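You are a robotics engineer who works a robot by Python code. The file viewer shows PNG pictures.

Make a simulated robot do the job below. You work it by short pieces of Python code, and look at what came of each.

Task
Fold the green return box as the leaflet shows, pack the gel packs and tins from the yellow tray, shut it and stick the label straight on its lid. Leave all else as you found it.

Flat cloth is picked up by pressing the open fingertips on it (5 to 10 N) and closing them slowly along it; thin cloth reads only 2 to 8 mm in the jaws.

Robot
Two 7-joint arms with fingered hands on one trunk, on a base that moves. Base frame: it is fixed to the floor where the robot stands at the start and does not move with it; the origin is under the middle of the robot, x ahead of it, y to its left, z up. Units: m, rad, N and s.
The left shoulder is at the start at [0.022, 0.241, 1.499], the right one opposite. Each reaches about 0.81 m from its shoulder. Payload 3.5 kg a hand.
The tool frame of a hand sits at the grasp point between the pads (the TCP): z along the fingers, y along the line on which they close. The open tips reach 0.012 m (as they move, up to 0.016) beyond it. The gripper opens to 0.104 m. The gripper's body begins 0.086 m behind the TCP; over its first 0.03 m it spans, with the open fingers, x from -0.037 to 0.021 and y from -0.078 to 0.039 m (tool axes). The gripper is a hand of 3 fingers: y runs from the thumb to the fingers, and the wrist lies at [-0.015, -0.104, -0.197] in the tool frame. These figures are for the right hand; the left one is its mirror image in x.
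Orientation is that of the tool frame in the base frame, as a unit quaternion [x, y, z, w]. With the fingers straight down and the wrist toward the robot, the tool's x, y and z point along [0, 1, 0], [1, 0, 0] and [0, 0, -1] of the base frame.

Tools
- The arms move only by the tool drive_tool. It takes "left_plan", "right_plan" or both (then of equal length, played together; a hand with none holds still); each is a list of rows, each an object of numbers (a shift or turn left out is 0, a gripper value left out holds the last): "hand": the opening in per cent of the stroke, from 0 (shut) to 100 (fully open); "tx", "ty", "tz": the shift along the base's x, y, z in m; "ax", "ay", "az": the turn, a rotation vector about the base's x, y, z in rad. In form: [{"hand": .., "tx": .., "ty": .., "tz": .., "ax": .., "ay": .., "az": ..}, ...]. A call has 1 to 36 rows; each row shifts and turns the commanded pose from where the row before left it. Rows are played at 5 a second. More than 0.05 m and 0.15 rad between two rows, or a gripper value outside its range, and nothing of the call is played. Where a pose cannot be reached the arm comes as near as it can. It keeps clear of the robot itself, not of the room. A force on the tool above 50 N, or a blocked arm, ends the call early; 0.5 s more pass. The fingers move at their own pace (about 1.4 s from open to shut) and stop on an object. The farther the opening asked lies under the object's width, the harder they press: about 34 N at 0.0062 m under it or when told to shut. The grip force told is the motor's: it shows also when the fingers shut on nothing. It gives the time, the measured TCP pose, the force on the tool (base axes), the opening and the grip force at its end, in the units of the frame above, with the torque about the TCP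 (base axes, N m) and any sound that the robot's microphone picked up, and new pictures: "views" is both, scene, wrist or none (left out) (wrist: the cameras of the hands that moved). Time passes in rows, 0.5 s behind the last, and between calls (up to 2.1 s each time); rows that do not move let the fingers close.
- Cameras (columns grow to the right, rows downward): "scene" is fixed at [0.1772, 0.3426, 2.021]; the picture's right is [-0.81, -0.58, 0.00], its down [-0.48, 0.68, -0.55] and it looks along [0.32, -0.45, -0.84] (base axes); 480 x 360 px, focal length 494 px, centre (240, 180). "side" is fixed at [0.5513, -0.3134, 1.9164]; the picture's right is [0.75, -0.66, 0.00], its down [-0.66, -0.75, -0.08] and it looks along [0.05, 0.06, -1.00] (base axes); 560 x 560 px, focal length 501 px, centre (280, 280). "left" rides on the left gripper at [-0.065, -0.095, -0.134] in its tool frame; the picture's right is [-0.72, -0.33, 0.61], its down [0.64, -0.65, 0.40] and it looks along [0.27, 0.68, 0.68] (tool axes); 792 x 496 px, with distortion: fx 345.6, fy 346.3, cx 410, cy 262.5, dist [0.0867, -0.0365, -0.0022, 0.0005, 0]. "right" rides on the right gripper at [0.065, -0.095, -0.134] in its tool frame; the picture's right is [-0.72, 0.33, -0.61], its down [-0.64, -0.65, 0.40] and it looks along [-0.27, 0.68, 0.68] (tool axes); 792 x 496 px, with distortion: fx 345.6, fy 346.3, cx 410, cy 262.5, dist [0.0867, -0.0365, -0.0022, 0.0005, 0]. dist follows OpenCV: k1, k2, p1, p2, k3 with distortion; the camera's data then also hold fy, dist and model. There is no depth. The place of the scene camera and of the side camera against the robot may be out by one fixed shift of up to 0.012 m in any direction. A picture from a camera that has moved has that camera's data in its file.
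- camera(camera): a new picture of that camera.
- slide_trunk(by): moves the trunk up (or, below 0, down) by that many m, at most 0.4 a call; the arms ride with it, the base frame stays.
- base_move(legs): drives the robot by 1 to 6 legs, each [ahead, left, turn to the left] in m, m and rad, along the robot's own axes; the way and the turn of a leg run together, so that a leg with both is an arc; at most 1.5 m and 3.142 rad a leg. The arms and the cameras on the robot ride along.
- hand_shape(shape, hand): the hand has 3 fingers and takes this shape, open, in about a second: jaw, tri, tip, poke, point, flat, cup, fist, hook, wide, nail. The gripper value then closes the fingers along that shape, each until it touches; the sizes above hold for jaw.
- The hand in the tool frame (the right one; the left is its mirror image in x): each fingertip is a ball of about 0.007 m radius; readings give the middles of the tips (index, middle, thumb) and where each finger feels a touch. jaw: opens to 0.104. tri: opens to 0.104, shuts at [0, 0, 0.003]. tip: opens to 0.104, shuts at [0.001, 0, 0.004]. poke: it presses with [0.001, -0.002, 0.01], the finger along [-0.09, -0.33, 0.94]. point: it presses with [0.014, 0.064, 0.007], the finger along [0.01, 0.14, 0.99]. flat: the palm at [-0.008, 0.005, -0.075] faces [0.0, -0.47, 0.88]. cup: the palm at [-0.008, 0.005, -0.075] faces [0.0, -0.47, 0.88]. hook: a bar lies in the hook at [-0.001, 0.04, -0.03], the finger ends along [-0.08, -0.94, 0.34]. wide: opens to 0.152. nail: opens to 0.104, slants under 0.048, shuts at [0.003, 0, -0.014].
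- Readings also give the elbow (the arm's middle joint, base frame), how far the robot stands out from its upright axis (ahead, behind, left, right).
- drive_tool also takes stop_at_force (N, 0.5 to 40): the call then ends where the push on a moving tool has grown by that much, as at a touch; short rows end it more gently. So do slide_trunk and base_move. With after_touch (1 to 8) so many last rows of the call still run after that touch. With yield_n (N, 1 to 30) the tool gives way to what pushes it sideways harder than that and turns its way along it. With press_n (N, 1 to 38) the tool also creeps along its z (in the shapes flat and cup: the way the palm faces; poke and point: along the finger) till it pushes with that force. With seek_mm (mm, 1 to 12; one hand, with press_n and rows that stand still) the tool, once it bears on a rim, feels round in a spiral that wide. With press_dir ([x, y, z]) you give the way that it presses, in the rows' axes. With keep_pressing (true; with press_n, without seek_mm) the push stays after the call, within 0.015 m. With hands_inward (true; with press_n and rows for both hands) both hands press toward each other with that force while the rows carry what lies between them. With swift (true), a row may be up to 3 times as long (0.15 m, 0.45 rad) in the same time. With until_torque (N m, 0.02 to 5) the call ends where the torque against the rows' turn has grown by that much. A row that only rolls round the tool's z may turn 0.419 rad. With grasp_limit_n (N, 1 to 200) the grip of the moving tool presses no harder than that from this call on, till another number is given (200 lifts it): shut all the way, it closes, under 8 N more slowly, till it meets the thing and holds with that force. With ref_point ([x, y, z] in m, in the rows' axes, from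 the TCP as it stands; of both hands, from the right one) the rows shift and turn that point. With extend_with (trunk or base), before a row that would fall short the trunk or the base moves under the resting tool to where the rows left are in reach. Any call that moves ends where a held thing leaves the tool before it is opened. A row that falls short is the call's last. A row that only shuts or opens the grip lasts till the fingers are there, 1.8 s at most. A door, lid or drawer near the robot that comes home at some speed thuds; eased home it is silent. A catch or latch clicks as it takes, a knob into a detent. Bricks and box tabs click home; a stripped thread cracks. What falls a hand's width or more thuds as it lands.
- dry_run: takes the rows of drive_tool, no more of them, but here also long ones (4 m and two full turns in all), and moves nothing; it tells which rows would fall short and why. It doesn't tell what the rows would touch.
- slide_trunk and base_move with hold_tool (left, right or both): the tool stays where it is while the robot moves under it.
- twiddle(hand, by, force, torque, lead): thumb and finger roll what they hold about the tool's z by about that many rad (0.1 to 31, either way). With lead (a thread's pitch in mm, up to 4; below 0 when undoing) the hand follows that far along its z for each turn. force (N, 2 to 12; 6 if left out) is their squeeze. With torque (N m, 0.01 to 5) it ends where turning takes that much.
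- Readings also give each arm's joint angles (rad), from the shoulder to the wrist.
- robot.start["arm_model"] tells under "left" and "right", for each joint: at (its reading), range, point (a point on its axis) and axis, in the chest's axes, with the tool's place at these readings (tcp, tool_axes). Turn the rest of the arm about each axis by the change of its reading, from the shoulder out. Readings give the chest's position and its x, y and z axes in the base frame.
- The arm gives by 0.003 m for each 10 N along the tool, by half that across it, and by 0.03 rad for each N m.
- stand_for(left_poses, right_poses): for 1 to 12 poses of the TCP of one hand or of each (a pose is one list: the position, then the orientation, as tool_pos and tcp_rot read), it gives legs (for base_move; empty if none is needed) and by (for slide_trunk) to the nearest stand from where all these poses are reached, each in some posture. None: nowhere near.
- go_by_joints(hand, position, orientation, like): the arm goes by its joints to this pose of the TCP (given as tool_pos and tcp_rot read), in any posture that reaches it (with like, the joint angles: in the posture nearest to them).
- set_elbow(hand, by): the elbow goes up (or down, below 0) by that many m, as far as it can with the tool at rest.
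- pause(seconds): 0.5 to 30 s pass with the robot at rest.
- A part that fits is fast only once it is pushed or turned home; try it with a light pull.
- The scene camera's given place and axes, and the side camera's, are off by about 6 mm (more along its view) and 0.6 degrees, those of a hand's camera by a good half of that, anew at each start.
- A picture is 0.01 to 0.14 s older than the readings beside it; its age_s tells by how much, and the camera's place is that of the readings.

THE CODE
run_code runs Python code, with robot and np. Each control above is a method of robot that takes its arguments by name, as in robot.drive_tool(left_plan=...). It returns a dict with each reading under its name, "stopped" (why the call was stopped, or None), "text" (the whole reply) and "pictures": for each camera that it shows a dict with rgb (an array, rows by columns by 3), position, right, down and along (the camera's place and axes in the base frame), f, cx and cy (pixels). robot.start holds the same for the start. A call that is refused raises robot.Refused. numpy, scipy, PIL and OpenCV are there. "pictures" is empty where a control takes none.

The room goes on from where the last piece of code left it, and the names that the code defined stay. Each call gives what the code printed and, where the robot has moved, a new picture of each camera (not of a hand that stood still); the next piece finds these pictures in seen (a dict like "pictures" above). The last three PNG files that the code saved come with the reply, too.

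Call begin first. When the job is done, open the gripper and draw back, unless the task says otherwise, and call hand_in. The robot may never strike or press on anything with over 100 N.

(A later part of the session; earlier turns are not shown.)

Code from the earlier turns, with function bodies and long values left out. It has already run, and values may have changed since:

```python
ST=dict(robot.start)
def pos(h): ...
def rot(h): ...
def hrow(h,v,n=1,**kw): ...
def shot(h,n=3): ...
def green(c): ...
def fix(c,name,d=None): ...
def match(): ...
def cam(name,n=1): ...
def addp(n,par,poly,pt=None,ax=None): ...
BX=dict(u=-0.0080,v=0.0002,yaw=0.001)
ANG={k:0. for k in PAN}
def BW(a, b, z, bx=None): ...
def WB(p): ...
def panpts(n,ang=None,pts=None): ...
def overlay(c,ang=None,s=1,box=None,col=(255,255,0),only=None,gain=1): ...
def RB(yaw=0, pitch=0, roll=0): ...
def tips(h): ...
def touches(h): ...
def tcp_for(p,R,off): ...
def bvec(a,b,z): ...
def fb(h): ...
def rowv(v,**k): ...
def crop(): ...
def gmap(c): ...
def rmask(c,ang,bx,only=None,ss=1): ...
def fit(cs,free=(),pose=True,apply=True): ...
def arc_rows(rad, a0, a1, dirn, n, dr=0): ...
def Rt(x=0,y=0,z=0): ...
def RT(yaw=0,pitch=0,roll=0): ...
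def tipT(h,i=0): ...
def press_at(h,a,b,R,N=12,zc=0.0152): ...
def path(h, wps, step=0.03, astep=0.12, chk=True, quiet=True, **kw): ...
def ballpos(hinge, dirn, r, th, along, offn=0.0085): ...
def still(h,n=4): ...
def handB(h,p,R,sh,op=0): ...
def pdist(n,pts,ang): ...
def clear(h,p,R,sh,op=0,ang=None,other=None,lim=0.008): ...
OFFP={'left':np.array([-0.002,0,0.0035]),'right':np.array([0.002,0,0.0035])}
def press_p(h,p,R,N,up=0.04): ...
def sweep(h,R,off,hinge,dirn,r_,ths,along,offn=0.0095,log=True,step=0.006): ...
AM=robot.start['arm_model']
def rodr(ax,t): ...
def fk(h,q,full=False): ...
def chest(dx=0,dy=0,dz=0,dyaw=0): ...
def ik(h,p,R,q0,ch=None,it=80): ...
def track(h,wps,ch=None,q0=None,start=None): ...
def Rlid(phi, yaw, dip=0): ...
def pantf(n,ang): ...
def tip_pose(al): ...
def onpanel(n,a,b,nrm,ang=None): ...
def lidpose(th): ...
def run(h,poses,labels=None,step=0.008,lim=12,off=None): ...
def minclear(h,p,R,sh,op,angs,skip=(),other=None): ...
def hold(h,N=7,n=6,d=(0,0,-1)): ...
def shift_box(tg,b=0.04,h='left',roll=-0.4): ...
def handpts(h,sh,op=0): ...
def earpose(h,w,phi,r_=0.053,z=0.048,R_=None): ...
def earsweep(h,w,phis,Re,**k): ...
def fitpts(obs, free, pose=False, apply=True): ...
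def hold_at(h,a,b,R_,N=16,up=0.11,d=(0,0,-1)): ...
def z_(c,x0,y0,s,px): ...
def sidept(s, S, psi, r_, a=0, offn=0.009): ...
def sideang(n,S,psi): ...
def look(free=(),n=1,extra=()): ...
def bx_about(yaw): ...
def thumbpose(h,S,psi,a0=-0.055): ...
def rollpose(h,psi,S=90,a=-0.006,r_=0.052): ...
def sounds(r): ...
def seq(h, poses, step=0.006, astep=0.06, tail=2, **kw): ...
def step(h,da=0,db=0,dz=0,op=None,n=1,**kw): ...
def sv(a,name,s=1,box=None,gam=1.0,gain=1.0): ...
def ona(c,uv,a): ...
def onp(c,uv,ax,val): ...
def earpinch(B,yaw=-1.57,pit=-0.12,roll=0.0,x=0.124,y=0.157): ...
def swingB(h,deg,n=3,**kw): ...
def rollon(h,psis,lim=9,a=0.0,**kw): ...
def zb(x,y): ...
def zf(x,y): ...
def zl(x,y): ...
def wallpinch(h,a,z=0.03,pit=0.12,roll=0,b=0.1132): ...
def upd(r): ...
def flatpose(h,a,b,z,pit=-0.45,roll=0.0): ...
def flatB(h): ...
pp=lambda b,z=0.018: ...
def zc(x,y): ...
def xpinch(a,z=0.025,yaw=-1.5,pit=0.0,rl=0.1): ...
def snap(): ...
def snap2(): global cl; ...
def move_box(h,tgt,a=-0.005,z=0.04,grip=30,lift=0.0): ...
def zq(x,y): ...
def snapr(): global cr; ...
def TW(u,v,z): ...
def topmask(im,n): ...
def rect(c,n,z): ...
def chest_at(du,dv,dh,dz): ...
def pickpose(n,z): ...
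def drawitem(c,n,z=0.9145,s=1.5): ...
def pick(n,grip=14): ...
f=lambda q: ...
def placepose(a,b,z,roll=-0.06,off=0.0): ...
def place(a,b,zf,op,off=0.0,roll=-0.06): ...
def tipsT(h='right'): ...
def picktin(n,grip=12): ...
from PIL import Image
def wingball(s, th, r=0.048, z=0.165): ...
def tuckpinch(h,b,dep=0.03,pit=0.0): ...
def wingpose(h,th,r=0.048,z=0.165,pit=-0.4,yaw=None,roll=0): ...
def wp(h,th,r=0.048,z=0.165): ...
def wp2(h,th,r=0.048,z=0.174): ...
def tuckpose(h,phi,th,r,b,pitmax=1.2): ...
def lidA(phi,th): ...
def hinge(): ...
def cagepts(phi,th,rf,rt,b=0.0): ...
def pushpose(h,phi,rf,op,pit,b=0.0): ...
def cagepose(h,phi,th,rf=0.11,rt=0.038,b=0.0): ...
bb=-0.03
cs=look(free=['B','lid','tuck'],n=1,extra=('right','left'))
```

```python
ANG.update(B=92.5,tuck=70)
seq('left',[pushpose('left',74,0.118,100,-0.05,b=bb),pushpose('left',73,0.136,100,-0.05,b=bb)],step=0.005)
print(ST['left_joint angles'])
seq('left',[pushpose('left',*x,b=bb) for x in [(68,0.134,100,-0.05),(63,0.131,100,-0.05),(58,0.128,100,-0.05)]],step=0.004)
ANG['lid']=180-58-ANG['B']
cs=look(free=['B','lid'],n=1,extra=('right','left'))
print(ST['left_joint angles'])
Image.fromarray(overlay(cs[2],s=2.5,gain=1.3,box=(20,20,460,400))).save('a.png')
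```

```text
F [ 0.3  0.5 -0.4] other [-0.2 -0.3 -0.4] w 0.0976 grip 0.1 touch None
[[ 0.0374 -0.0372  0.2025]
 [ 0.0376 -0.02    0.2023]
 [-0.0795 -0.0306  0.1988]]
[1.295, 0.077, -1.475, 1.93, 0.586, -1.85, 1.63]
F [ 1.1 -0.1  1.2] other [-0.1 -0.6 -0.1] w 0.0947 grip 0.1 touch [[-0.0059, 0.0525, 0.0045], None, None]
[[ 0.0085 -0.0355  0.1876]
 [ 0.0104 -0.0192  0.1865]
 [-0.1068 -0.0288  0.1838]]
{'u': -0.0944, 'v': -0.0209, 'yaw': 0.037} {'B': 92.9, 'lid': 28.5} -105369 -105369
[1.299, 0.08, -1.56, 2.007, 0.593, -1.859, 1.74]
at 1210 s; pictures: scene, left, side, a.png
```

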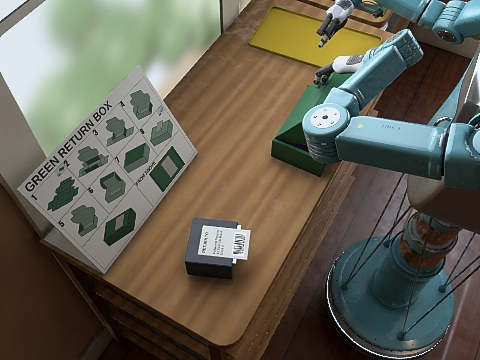

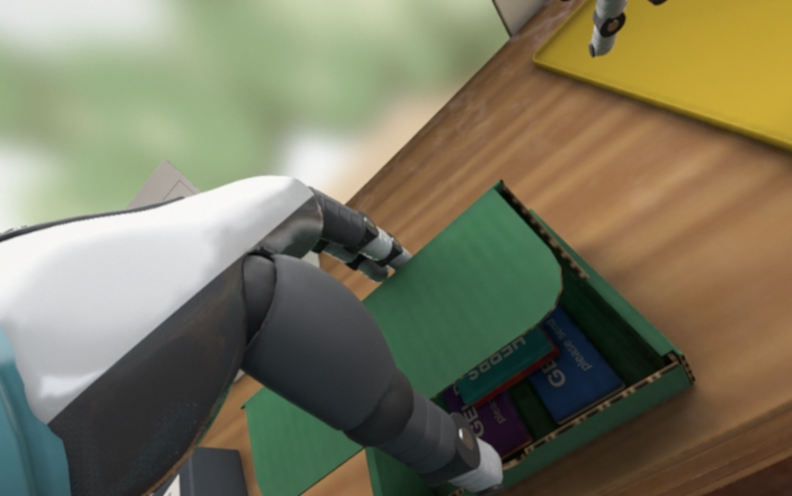

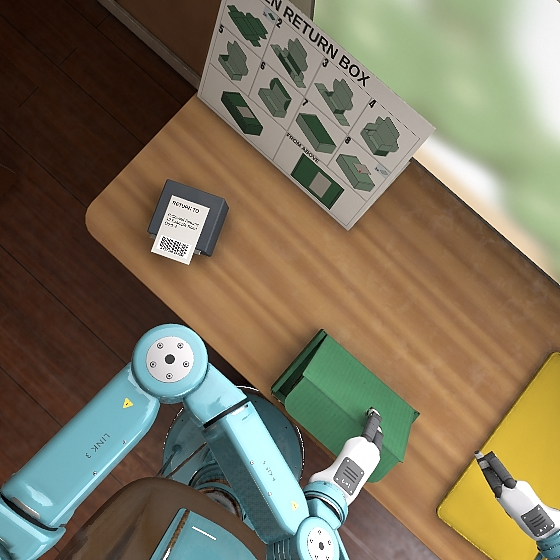

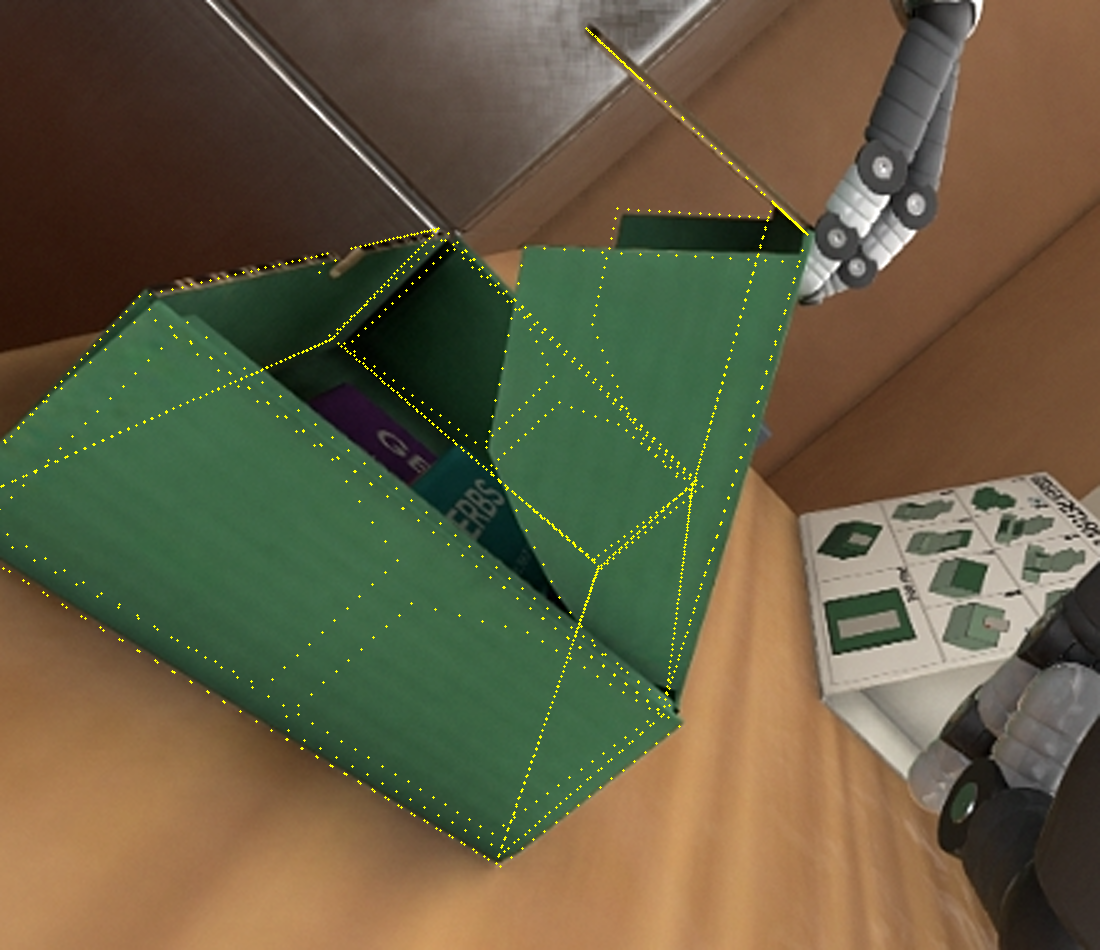

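```python
print(AM['left']['range'])
seq('left',[pushpose('left',*x,b=bb) for x in [(54,0.124,100,-0.05),(50,0.120,100,-0.05),(45,0.116,100,-0.05)]],step=0.004)
ANG['lid']=180-45-ANG['B']
cs=look(free=['B','lid'],n=1,extra=('right','left'))
print(ST['left_joint angles'])
Image.fromarray(overlay(cs[2],s=2.5,gain=1.3,box=(20,20,460,400))).save('a.png')
Image.fromarray(overlay(cs[1],s=5,box=(240,50,370,190),gain=1.8,only=[])).save('b.png')
```

```text
[[-1.15192, 2.96706], [-0.40143, 2.56563], [-2.56563, 2.56563], [0.03491, 2.51327], [-2.86234, 2.86234], [-2.00713, 2.00713], [-3.00197, 3.00197]]
F [0.5 0.3 2.1] other [ 0.2 -0.1  0.1] w 0.0951 grip 0.0 touch [[-0.0048, 0.0436, 0.009], None, None]
[[-0.016  -0.0345  0.1562]
 [-0.0063 -0.0191  0.158 ]
 [-0.1233 -0.0301  0.1545]]
{'u': -0.0987, 'v': -0.0212, 'yaw': 0.0086} {'B': 92.2, 'lid': 43.7} -111733 -111733
[1.236, 0.066, -1.63, 2.033, 0.517, -1.876, 1.805]
at 1215 s; pictures: scene, left, side, a.png, b.png
```

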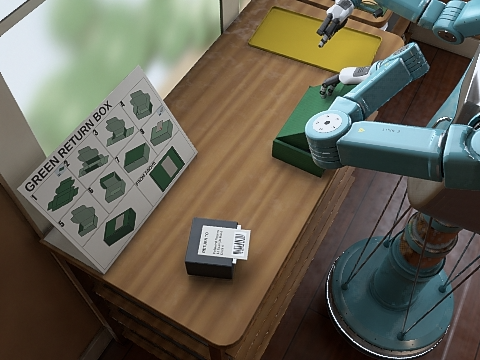

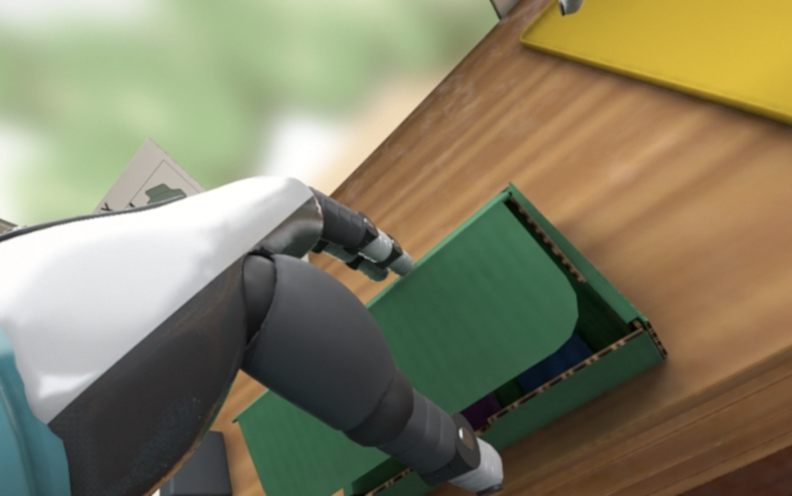

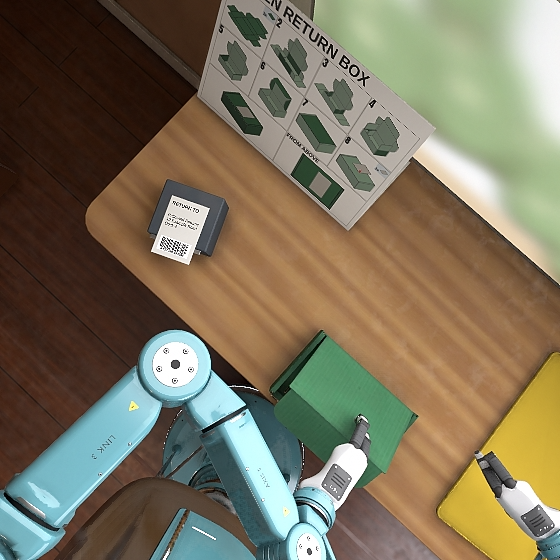

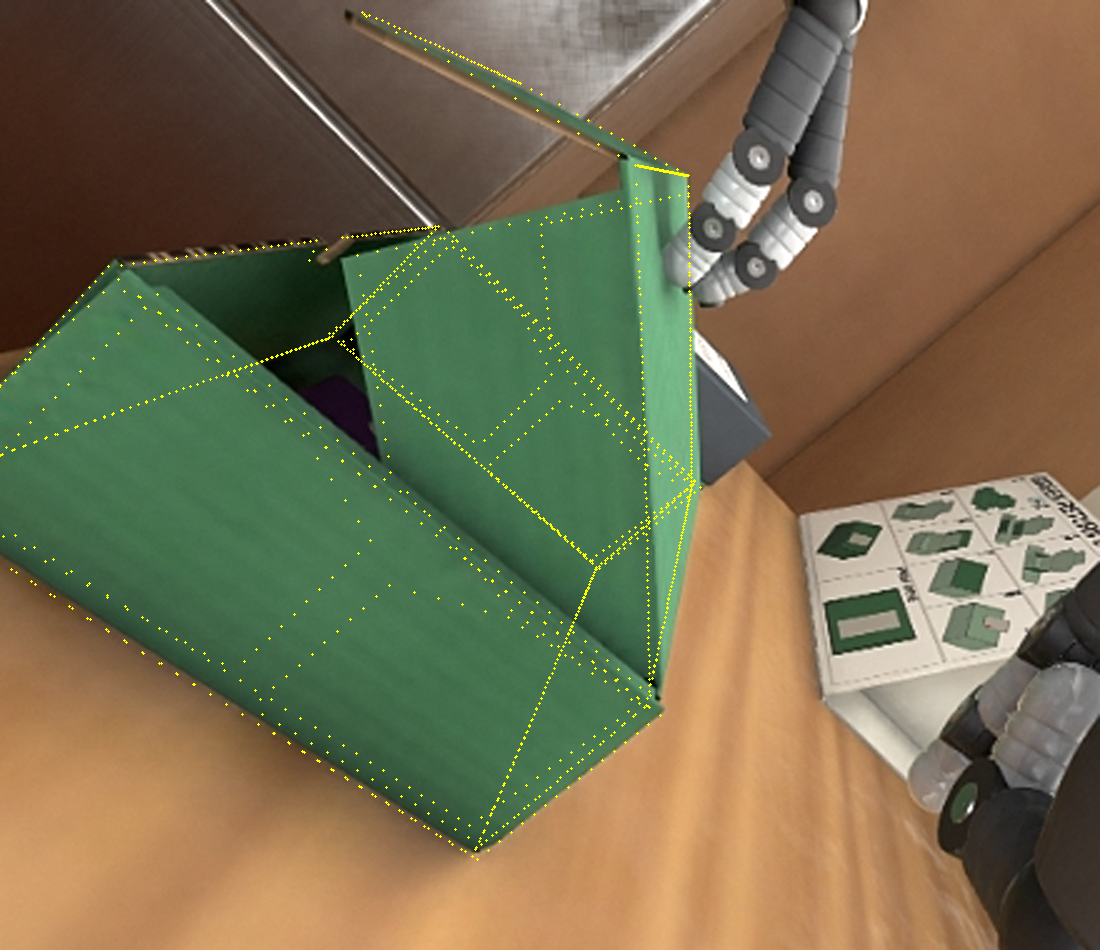

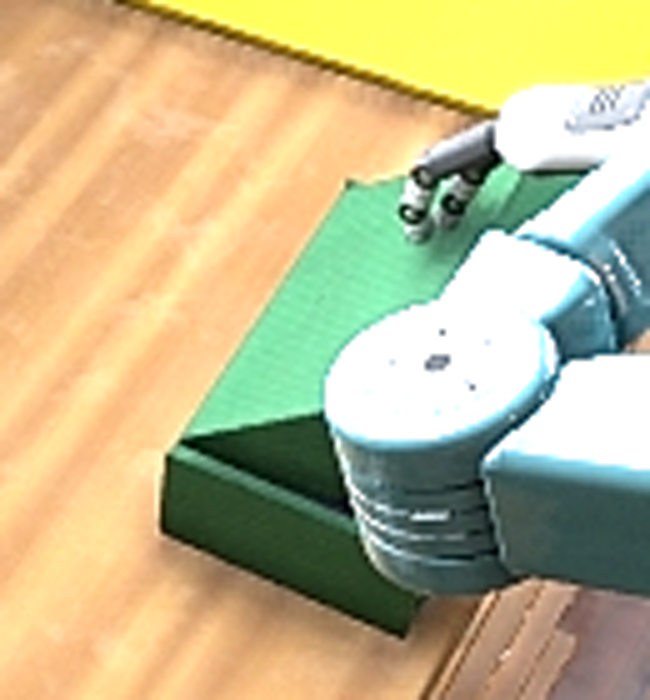

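```python
ANG['B']=91
P2=[(35,66),(34,80),(33,90),(32,100),(27,102),(23,102),(19,99)]
track('left',[pushpose('left',36,0.112,100,-0.05,b=bb)[:2]]+[cagepose('left',*x,b=bb)[:2] for x in P2])
p,R_,op=cagepose('left',33,90,b=bb); oth=handB('left',p,R_,'jaw',op)
Rb=RB(1.2,0,0.2); pb=tcp_for(BW(0.0865,bb,0.057),Rb,OFFP['right'])
oth0=handB('left',pos('left'),rot('left'),'jaw',100)
WPs=[(pb+bvec(0.02,-0.13,0.08),Rb),(pb+bvec(0.02,-0.03,0.015),Rb),(pb+bvec(0.012,0,0),Rb),(pb,Rb)]
for q,R_ in WPs: print(clear('right',q,R_,'poke',0,dict(lidA(44,70)),oth0,lim=0.012),clear('right',q,R_,'poke',0,dict(lidA(34,70)),oth,lim=0.012))
track('right',WPs)
```

```text
err 0.000 [ 1.22  0.08 -1.67  2.06  0.48 -1.86  1.81] elbow [-0.21  0.23  1.23]
  err 0.000 [ 1.23  0.1  -1.62  1.97  0.56 -1.77  1.73] elbow [-0.21  0.24  1.24]
  err 0.000 [ 1.23  0.08 -1.72  2.01  0.4  -1.81  1.81] elbow [-0.21  0.23  1.23]
  err 0.000 [ 1.22  0.06 -1.8   2.02  0.27 -1.84  1.86] elbow [-0.21  0.23  1.23]
  err 0.000 [ 1.21  0.04 -1.89  2.02  0.15 -1.88  1.92] elbow [-0.22  0.22  1.22]
  err 0.000 [ 1.18  0.   -1.99  1.99  0.02 -1.93  1.98] elbow [-0.22  0.21  1.21]
  err 0.000 [ 1.15 -0.02 -2.05  1.96 -0.08 -1.96  1.99] elbow [-0.23  0.21  1.2 ]
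  err 0.000 [ 1.04  0.01 -2.02  1.92 -0.24 -1.96  1.92] elbow [-0.24  0.21  1.18]
[] []
[] []
[] []
['idx2-B 5.0', 'thb1-lid 7.5'] ['idx2-B 5.0', 'idx2-lid 7.7']
  err 0.000 [ 0.86  0.49 -0.53  1.26  1.33 -1.5  -0.73] elbow [-0.24 -0.38  1.18]
  err 0.000 [ 0.84  0.27 -0.65  1.11  1.19 -1.32 -0.71] elbow [-0.23 -0.31  1.16]
  err 0.000 [ 0.82  0.22 -0.68  1.09  1.15 -1.27 -0.69] elbow [-0.23 -0.29  1.15]
  err 0.000 [ 0.78  0.24 -0.68  1.17  1.14 -1.27 -0.65] elbow [-0.24 -0.3   1.14]
at 1215 s; pictures: none, as the robot has not moved
```

```python
p_=pos('left')
r=upd(robot.base_move(legs=[[-0.025,0,0]],hold_tool='left')); print(r['stopped'],pos('left')-p_)
r=upd(robot.slide_trunk(by=0.02,hold_tool='left')); print(r['stopped'],pos('left')-p_)
print(tips('left'),fb('left').round(1),ST['left_joint angles'])
seq('left',[pushpose('left',*x,b=bb) for x in [(40,0.114,100,-0.05),(36,0.112,100,-0.03)]],step=0.004)
ANG['lid']=180-36-ANG['B']
cs=look(free=['B','lid'],n=1,extra=('right','left'))
track('left',[cagepose('left',*x,b=bb)[:2] for x in P2]); track('right',WPs)
Image.fromarray(overlay(cs[2],s=2.5,gain=1.3,box=(20,20,460,400))).save('a.png')
```

```text
None [-0.0035 -0.0008  0.    ]
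None [-0.0014  0.0009 -0.0002]
[[-0.011  -0.0347  0.1561]
 [-0.0027 -0.0179  0.1576]
 [-0.1194 -0.0322  0.1544]] [0.4 0.4 1.6] [1.234, 0.089, -1.662, 1.932, 0.499, -1.756, 1.77]
F [0.9 0.5 1.3] other [-0.   0.1 -0.3] w 0.0946 grip 0.1 touch [[-0.0052, 0.046, 0.0089], None, None]
[[-0.023  -0.0339  0.1419]
 [-0.0134 -0.0183  0.1438]
 [-0.1305 -0.0288  0.1425]]
{'u': -0.1005, 'v': -0.0221, 'yaw': -0.0138} {'B': 92.4, 'lid': 52.2} -111643 -111643
  err 0.000 [ 1.23  0.12 -1.65  1.88  0.55 -1.65  1.68] elbow [-0.24  0.24  1.25]
  err 0.000 [ 1.22  0.11 -1.74  1.92  0.37 -1.69  1.77] elbow [-0.24  0.24  1.25]
  err 0.000 [ 1.2   0.09 -1.82  1.94  0.24 -1.72  1.83] elbow [-0.24  0.24  1.24]
  err 0.000 [ 1.19  0.07 -1.9   1.93  0.11 -1.76  1.88] elbow [-0.25  0.23  1.24]
  err 0.000 [ 1.15  0.04 -1.99  1.91 -0.03 -1.8   1.95] elbow [-0.25  0.22  1.23]
  err 0.000 [ 1.13  0.02 -2.05  1.87 -0.11 -1.83  1.99] elbow [-0.26  0.22  1.22]
  err 0.000 [ 1.1   0.   -2.09  1.84 -0.17 -1.85  2.02] elbow [-0.26  0.21  1.21]
  err 0.000 [ 0.89  0.36 -0.42  1.03  1.2  -1.53 -0.88] elbow [-0.25 -0.34  1.2 ]
  err 0.000 [ 0.89  0.14 -0.51  0.82  1.09 -1.32 -0.9 ] elbow [-0.24 -0.27  1.19]
  err 0.000 [ 0.88  0.09 -0.53  0.79  1.07 -1.26 -0.88] elbow [-0.25 -0.26  1.18]
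  err 0.000 [ 0.82  0.11 -0.54  0.91  1.05 -1.28 -0.83] elbow [-0.26 -0.26  1.17]
at 1222 s; pictures: scene, right, left, side, a.png
```

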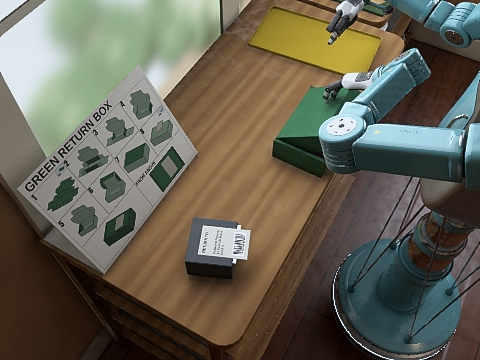

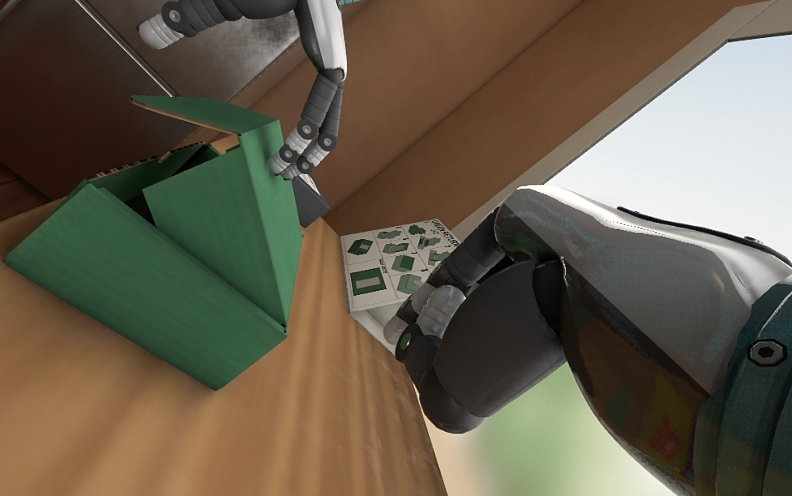

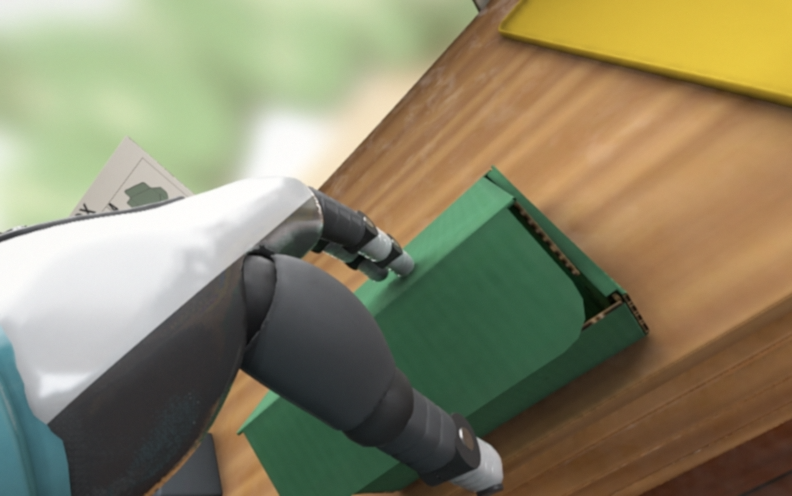

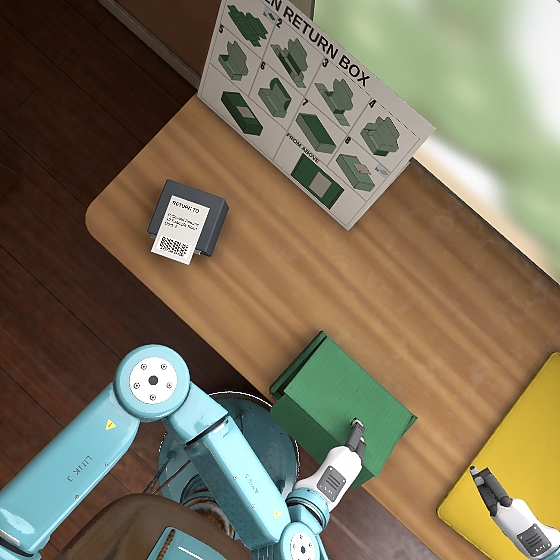

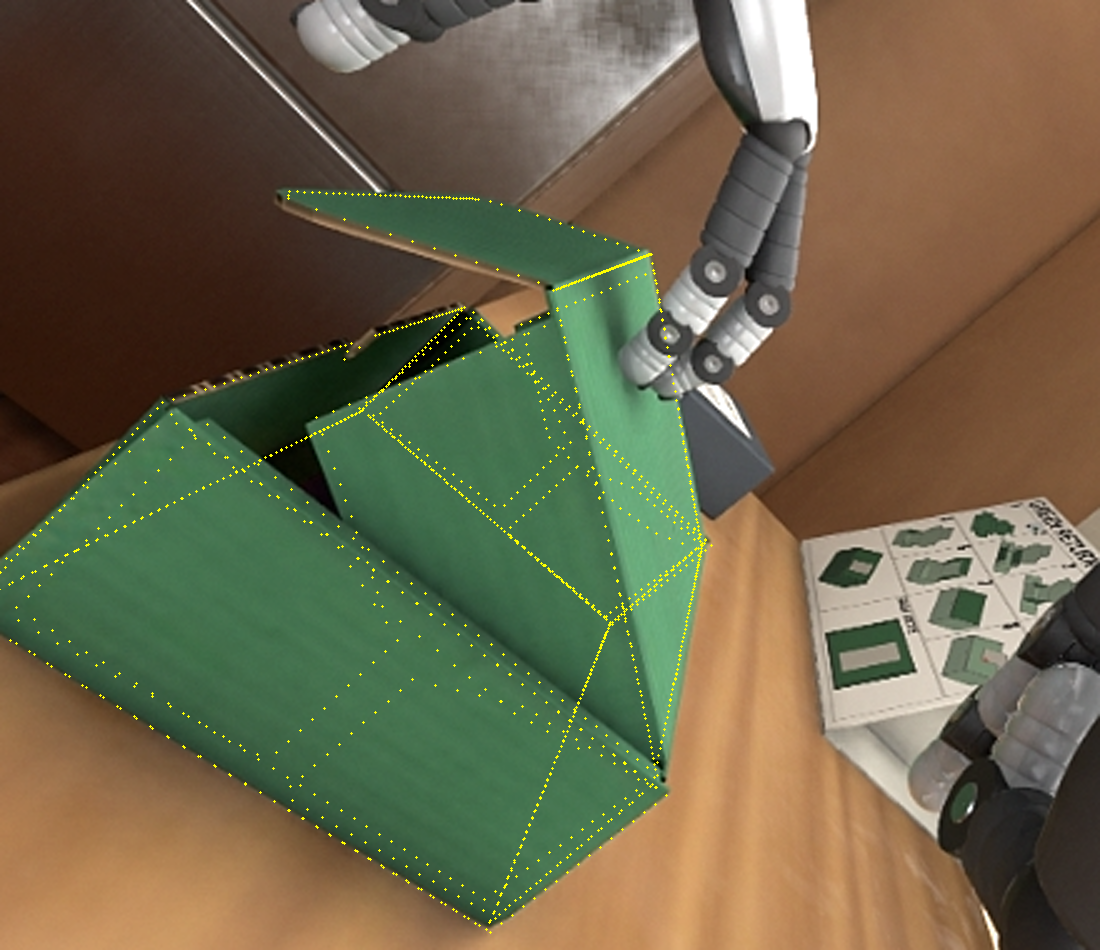

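```python
Rb=RB(1.2,0,0.25); pb=tcp_for(BW(0.0835,bb,0.048),Rb,OFFP['right'])
WPs=[(pb+bvec(0.02,-0.13,0.08),Rb),(pb+bvec(0.02,-0.03,0.015),Rb),(pb+bvec(0.010,0,0),Rb)]
oth0=handB('left',pos('left'),rot('left'),'jaw',100)
for q,R_ in WPs+[(pb,Rb)]: print(clear('right',q,R_,'poke',0,ANG,oth0,lim=0.012))
path('right',WPs,step=0.02)
print(tips('right'))
path('right',[(pb+bvec(0.002,0,0),Rb)],step=0.002,stop_at_force=2)
print(tips('right'),fb('right').round(1))
cs=look(free=['B','lid'],n=1,extra=('right','left'))
Image.fromarray(overlay(cs[2],s=1.5,gain=1.3)).save('a.png')
```

```text
[]
[]
['thb1-B 9.0', 'thb1-lid 9.0']
['thb1-B 1.2', 'thb1-lid 1.2']
[[ 0.0917 -0.0326  0.0486]
 [ 0.1117 -0.0441  0.0942]
 [ 0.0963 -0.0385  0.0914]]
[[ 0.0855 -0.0301  0.0488]
 [ 0.1057 -0.0411  0.0945]
 [ 0.0903 -0.0355  0.0916]] [ 0.7  0.5 -0.3]
{'u': -0.1007, 'v': -0.0222, 'yaw': -0.0041} {'B': 89.4, 'lid': 55.2} -232286 -232286
at 1230 s; pictures: scene, right, side, a.png
```

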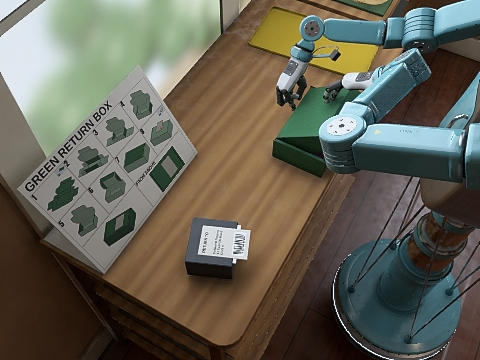

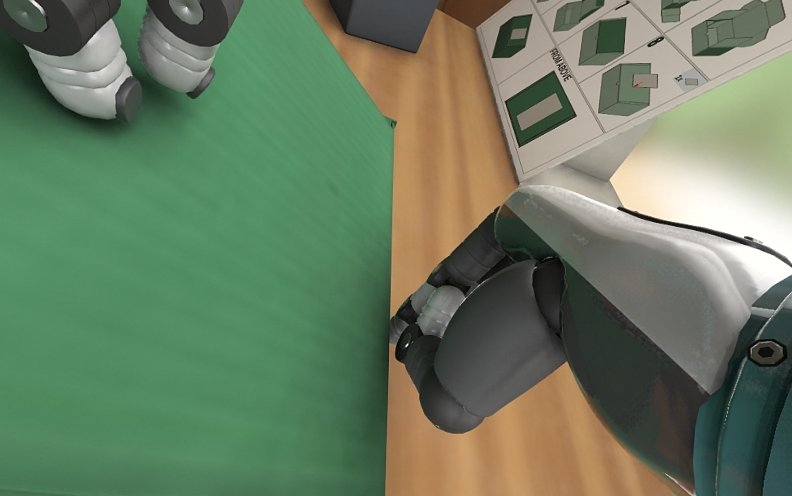

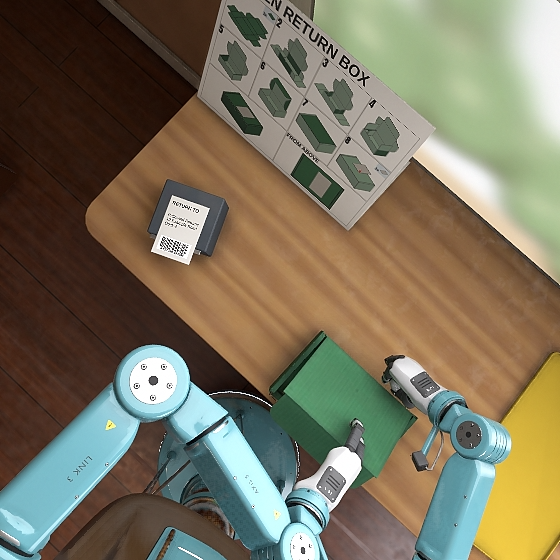

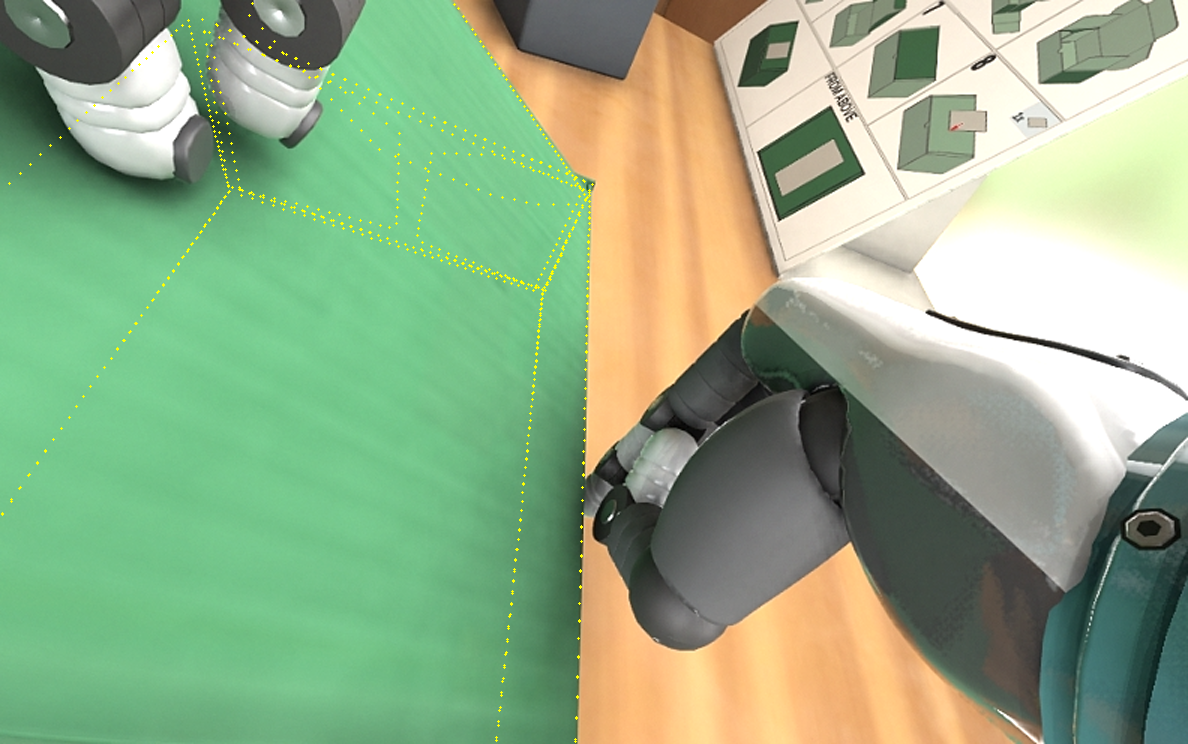

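```python
ANG['B']=90; BX['yaw']=-0.006
S=[pushpose('left',35,0.111,o,0.0,b=bb) for o in (90,80,70,62)]+[cagepose('left',35,68,b=bb)]
print([round(s[2]) for s in S])
seq('left',S,step=0.006)
S=[cagepose('left',34,78,b=bb),cagepose('left',33.5,87,b=bb)]
print([round(s[2]) for s in S])
seq('left',S,step=0.004)
ANG.update(lid=180-33.5-ANG['B'],tuck=87)
cs=look(free=['lid','tuck'],n=1,extra=('left',))
Image.fromarray(overlay(cs[2],s=1.5,gain=1.5)).save('a.png')
```

```text
[90, 80, 70, 62, 53]
F [-0.  -0.3  1.1] other [0.  0.  0.1] w 0.0734 grip 4.5 touch [[-0.0047, 0.0436, 0.0107], None, [0.0004, -0.0308, 0.0088]]
[[-0.0006 -0.0369  0.1402]
 [-0.0009 -0.0217  0.141 ]
 [-0.081  -0.0317  0.1419]]
[51, 48]
STOPPED stopped in row 6 (left hand): the held thing left the tool; the commanded pose is now the measured one
F [-2.2  0.2  3. ] other [ 0.2  0.3 -0.7] w 0.0696 grip 5.4 touch [[-0.0054, 0.0379, 0.0112], None, [-0.0011, -0.0283, 0.0081]]
[[-0.0043 -0.0339  0.1372]
 [-0.0022 -0.0177  0.1406]
 [-0.077  -0.0291  0.1264]]
{'u': -0.0984, 'v': -0.0213, 'yaw': 0.0003} {'lid': 53.4, 'tuck': 83.4} -72626 -72626
at 1236 s; pictures: scene, left, side, a.png
```

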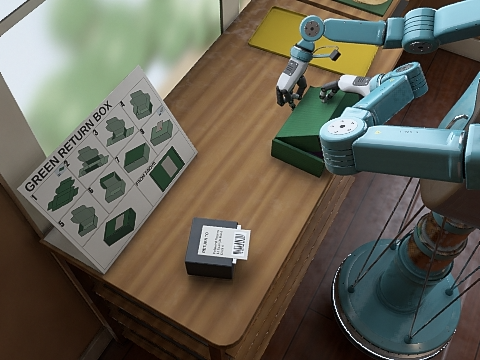

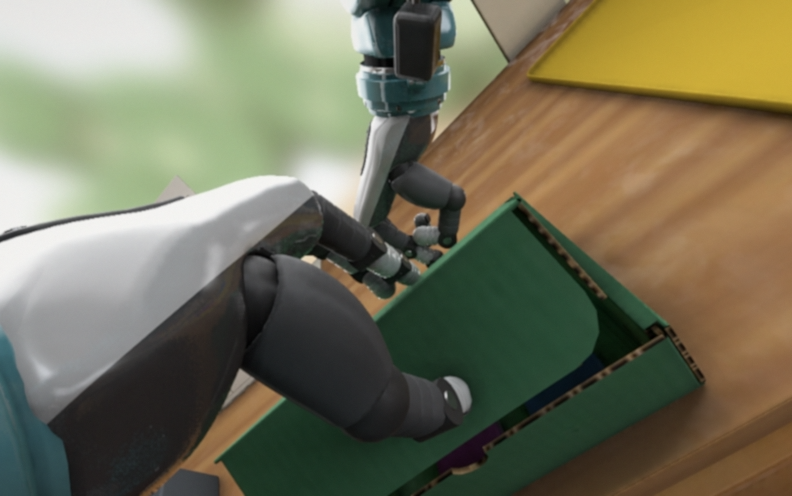

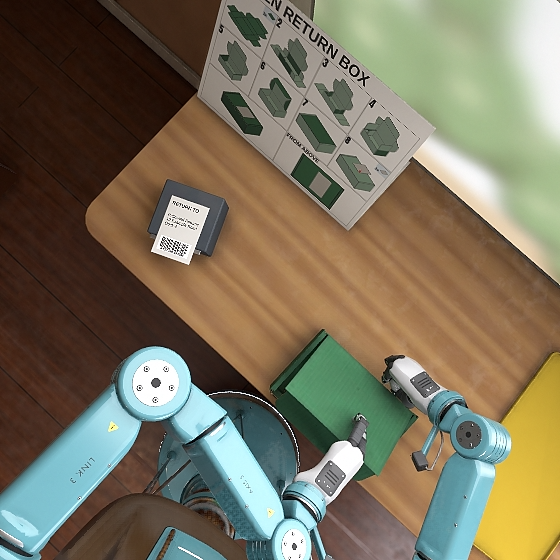

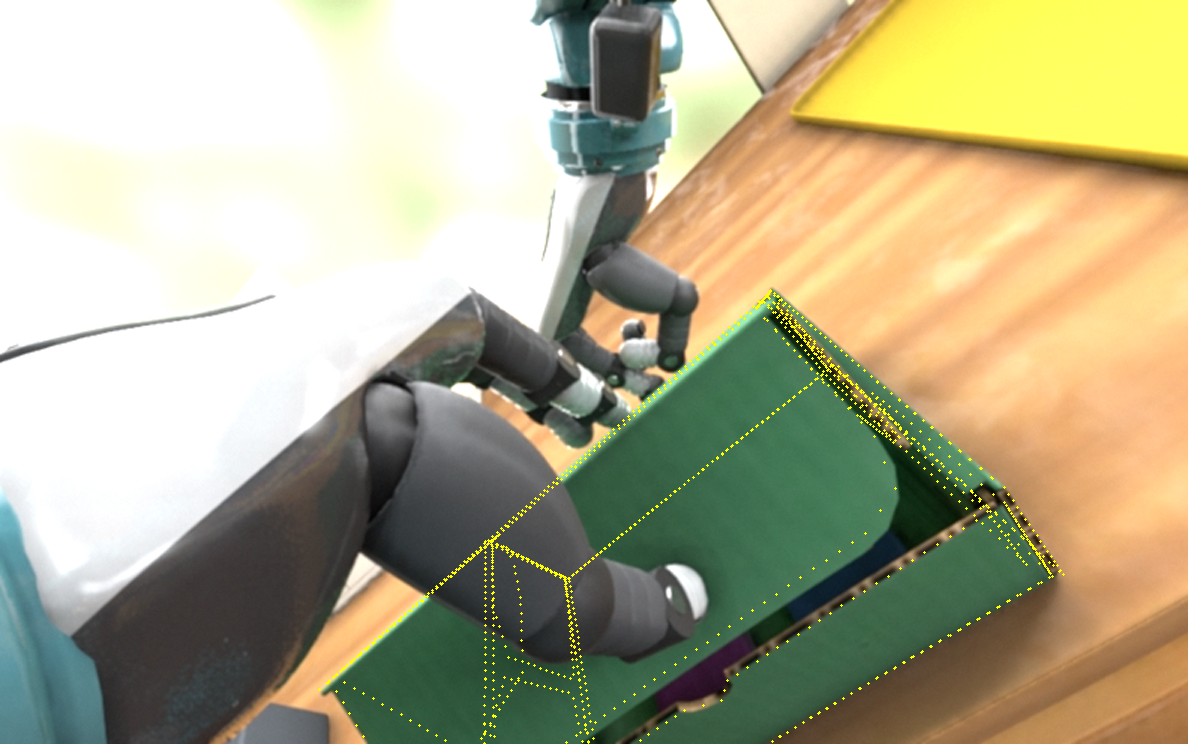

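```python
def cage2(h,phi,th,rt=0.038,b=bb):
    ft=np.array(ST[h+'_fingertips']); f=ft[0] if ft[0][2]>ft[1][2] else ft[1]; t=ft[2]
    v=(f-t)[1:]; D=np.linalg.norm(v); al=np.arctan2(-v[1],v[0])   # angle of thumb->finger above tool y
    F0,T,tip=cagepts(phi,th,0.0,rt,b); e=np.array([-np.cos(np.radians(phi)),0,np.sin(np.radians(phi))])
    w=F0-T; B_=w@e; rf=-B_-np.sqrt(B_**2-(w@w-D*D)); Fb=F0+rf*e; u=Fb-T
    pit=-(np.arctan2(u[2],u[0])-al); R_=RB(0,pit,0)
    return tcp_for(BW(*T),R_,[0,t[1],t[2]]),R_,rf,pit,tip
def est(h='left'):
    T=tips(h); H=hinge(); out=[]
    for f in T[:2]:
        v=f-H; r=np.hypot(v[0],v[2]); out.append(np.arctan2(v[2],-v[0])-np.arcsin(0.0085/r))
    ph=min(out); C=H+0.145*np.array([-np.cos(ph),0,np.sin(ph)]); v=T[2]-C; r=np.hypot(v[0],v[2]); g=np.arctan2(v[2],-v[0])-np.arcsin(0.0085/r)
    tip=C+0.064*np.array([-np.cos(g),0,np.sin(g)])
    return 'phi %.1f th %.1f rt %.3f tip a %.4f z %.4f'%(np.degrees(ph),np.degrees(ph-g),r,tip[0],tip[2])
def cgo(phi,th,rt=0.038):
    p,R_,rf,pit,tip=cage2('left',phi,th,rt)
    path('left',[(p,R_)],step=0.004,astep=0.05)
    print('goal',phi,th,'rf %.3f pit %.2f'%(rf,pit),'|',est(),'| F',fb('left').round(1),fb('right').round(1),'w',ST['left_width'],'g',ST['left_grasp_force'],[t is not None for t in (ST.get('left_touch') or [])])
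print(est())
hrow('left',60,n=2); print(est(),ST['left_fingertips'],ST['left_grasp_force'],ST['left_width'])
cgo(34,85); cgo(33,92)
ANG.update(lid=180-33-ANG['B'],tuck=92)
cs=look(free=['lid','tuck'],n=1,extra=('left',))
print(est())
Image.fromarray(overlay(cs[2],s=1.5,gain=1.5)).save('a.png')
```

```text
phi 34.4 th 84.4 rt 0.043 tip a -0.0868 z 0.1045
phi 35.5 th 84.4 rt 0.045 tip a -0.0861 z 0.1076 [[-0.0058, 0.0429, 0.005], [0.0112, 0.0407, 0.004], [-0.0018, -0.0304, 0.0031]] 4.7 0.0617
goal 34 85 rf 0.099 pit -0.10 | phi 33.7 th 87.7 rt 0.037 tip a -0.0843 z 0.1003 | F [-1.6  0.7  1.8] [ 0.6 -0.2  0.3] w 0.0576 g 0.8 [False, True, True]
resume after: stopped in row 2 (left hand): the held thing left the tool; the commanded pose is now the measured one
goal 33 92 rf 0.098 pit -0.15 | phi 31.2 th 77.0 rt 0.046 tip a -0.0946 z 0.1007 | F [-1.5  0.6  2.8] [-0.3 -1.1  0.3] w 0.0641 g 0.0 [True, True, True]
{'u': -0.0955, 'v': -0.0209, 'yaw': -0.0066} {'lid': 57.7, 'tuck': 72.4} -75219 -75219
phi 30.4 th 73.2 rt 0.047 tip a -0.0980 z 0.1014
at 1240 s; pictures: scene, left, side, a.png
```

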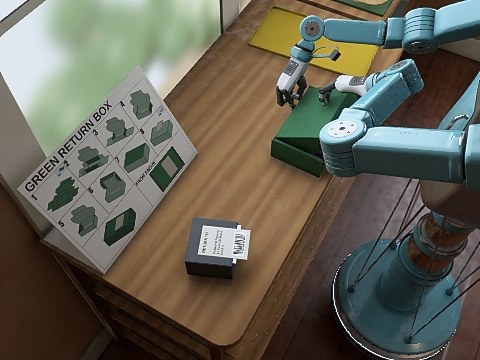

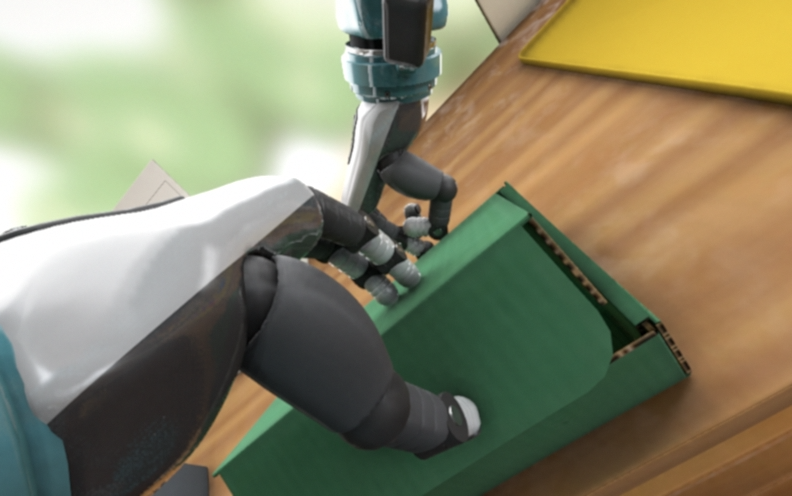

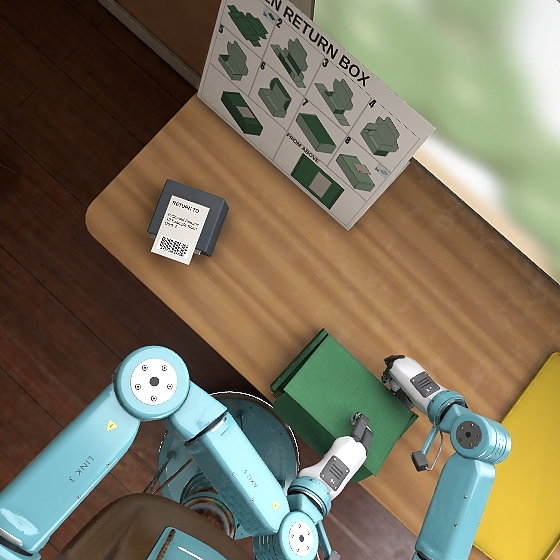

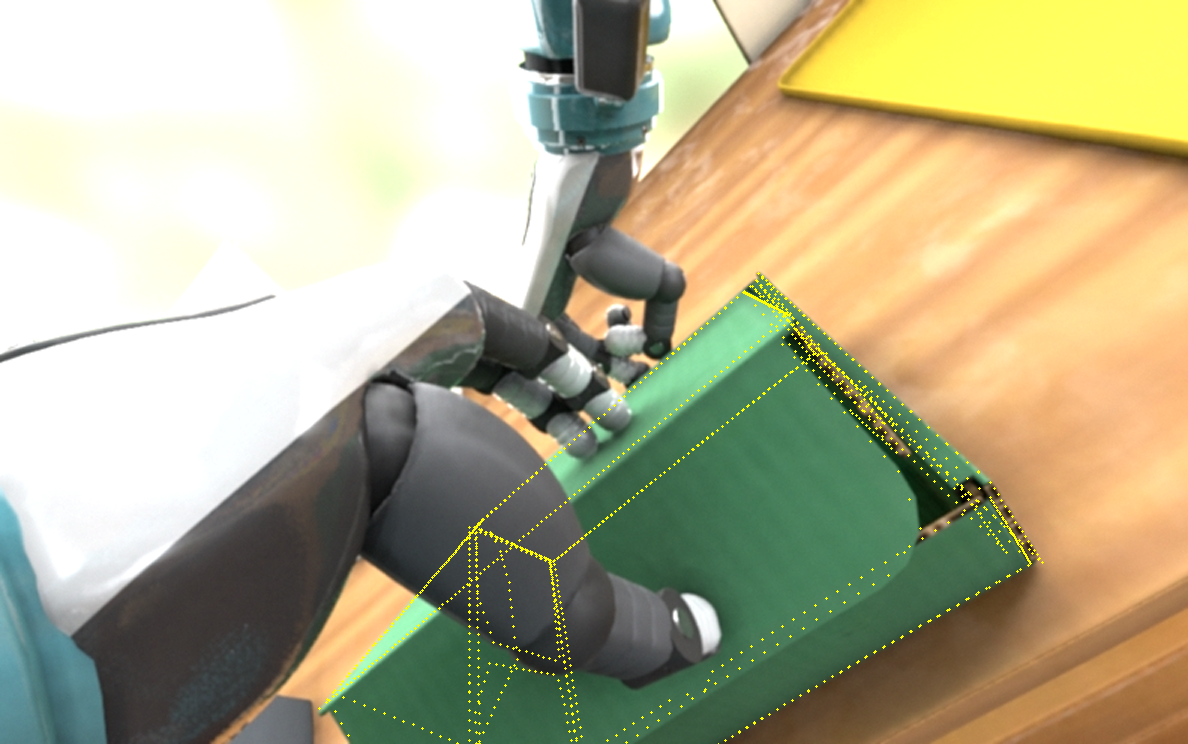

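```python
print(ST['left_fingertips'],tips('right')[0])
cgo(32,80,0.042); cgo(32,88,0.040); cgo(32,95,0.040)
print(ST['left_fingertips'],ST['left_joint angles'])
ANG.update(lid=180-32-ANG['B'],tuck=93)
cs=look(free=['lid','tuck'],n=1,extra=('left',))
print(est(),tips('right')[0])
Image.fromarray(overlay(cs[2],s=1.5,gain=1.5)).save('a.png')
```

```text
[[-0.0067, 0.0395, 0.0046], [0.0111, 0.0384, 0.0037], [-0.0005, -0.0422, 0.0032]] [ 0.0802 -0.0318  0.0487]
goal 32 80 rf 0.095 pit -0.09 | phi 33.1 th 82.8 rt 0.040 tip a -0.0889 z 0.1017 | F [-2.7 -0.8  1.5] [ 0.6 -0.3 -0.6] w 0.0615 g 0.2 [True, True, True]
goal 32 88 rf 0.096 pit -0.15 | phi 31.1 th 87.2 rt 0.041 tip a -0.0858 z 0.0934 | F [-2.2 -1.5  1.2] [-0.4  0.1  0.3] w 0.0611 g 0.0 [True, True, True]
goal 32 95 rf 0.090 pit -0.15 | phi 32.5 th 96.0 rt 0.042 tip a -0.0769 z 0.0921 | F [-2.8 -0.7  1.8] [ 0.7 -0.2  0.9] w 0.0612 g 0.0 [False, False, True]
[[-0.0056, 0.039, 0.0038], [0.0111, 0.0378, 0.0033], [0.0006, -0.0388, 0.0035]] [1.19, 0.108, -1.752, 1.85, 0.326, -1.63, 1.751]
{'u': -0.0937, 'v': -0.0196, 'yaw': -0.0093} {'lid': 57.3, 'tuck': 93.4} -74571 -74571
phi 31.9 th 93.5 rt 0.042 tip a -0.0795 z 0.0918 [ 0.0803 -0.0276  0.048 ]
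at 1243 s; pictures: scene, left, side, a.png
```

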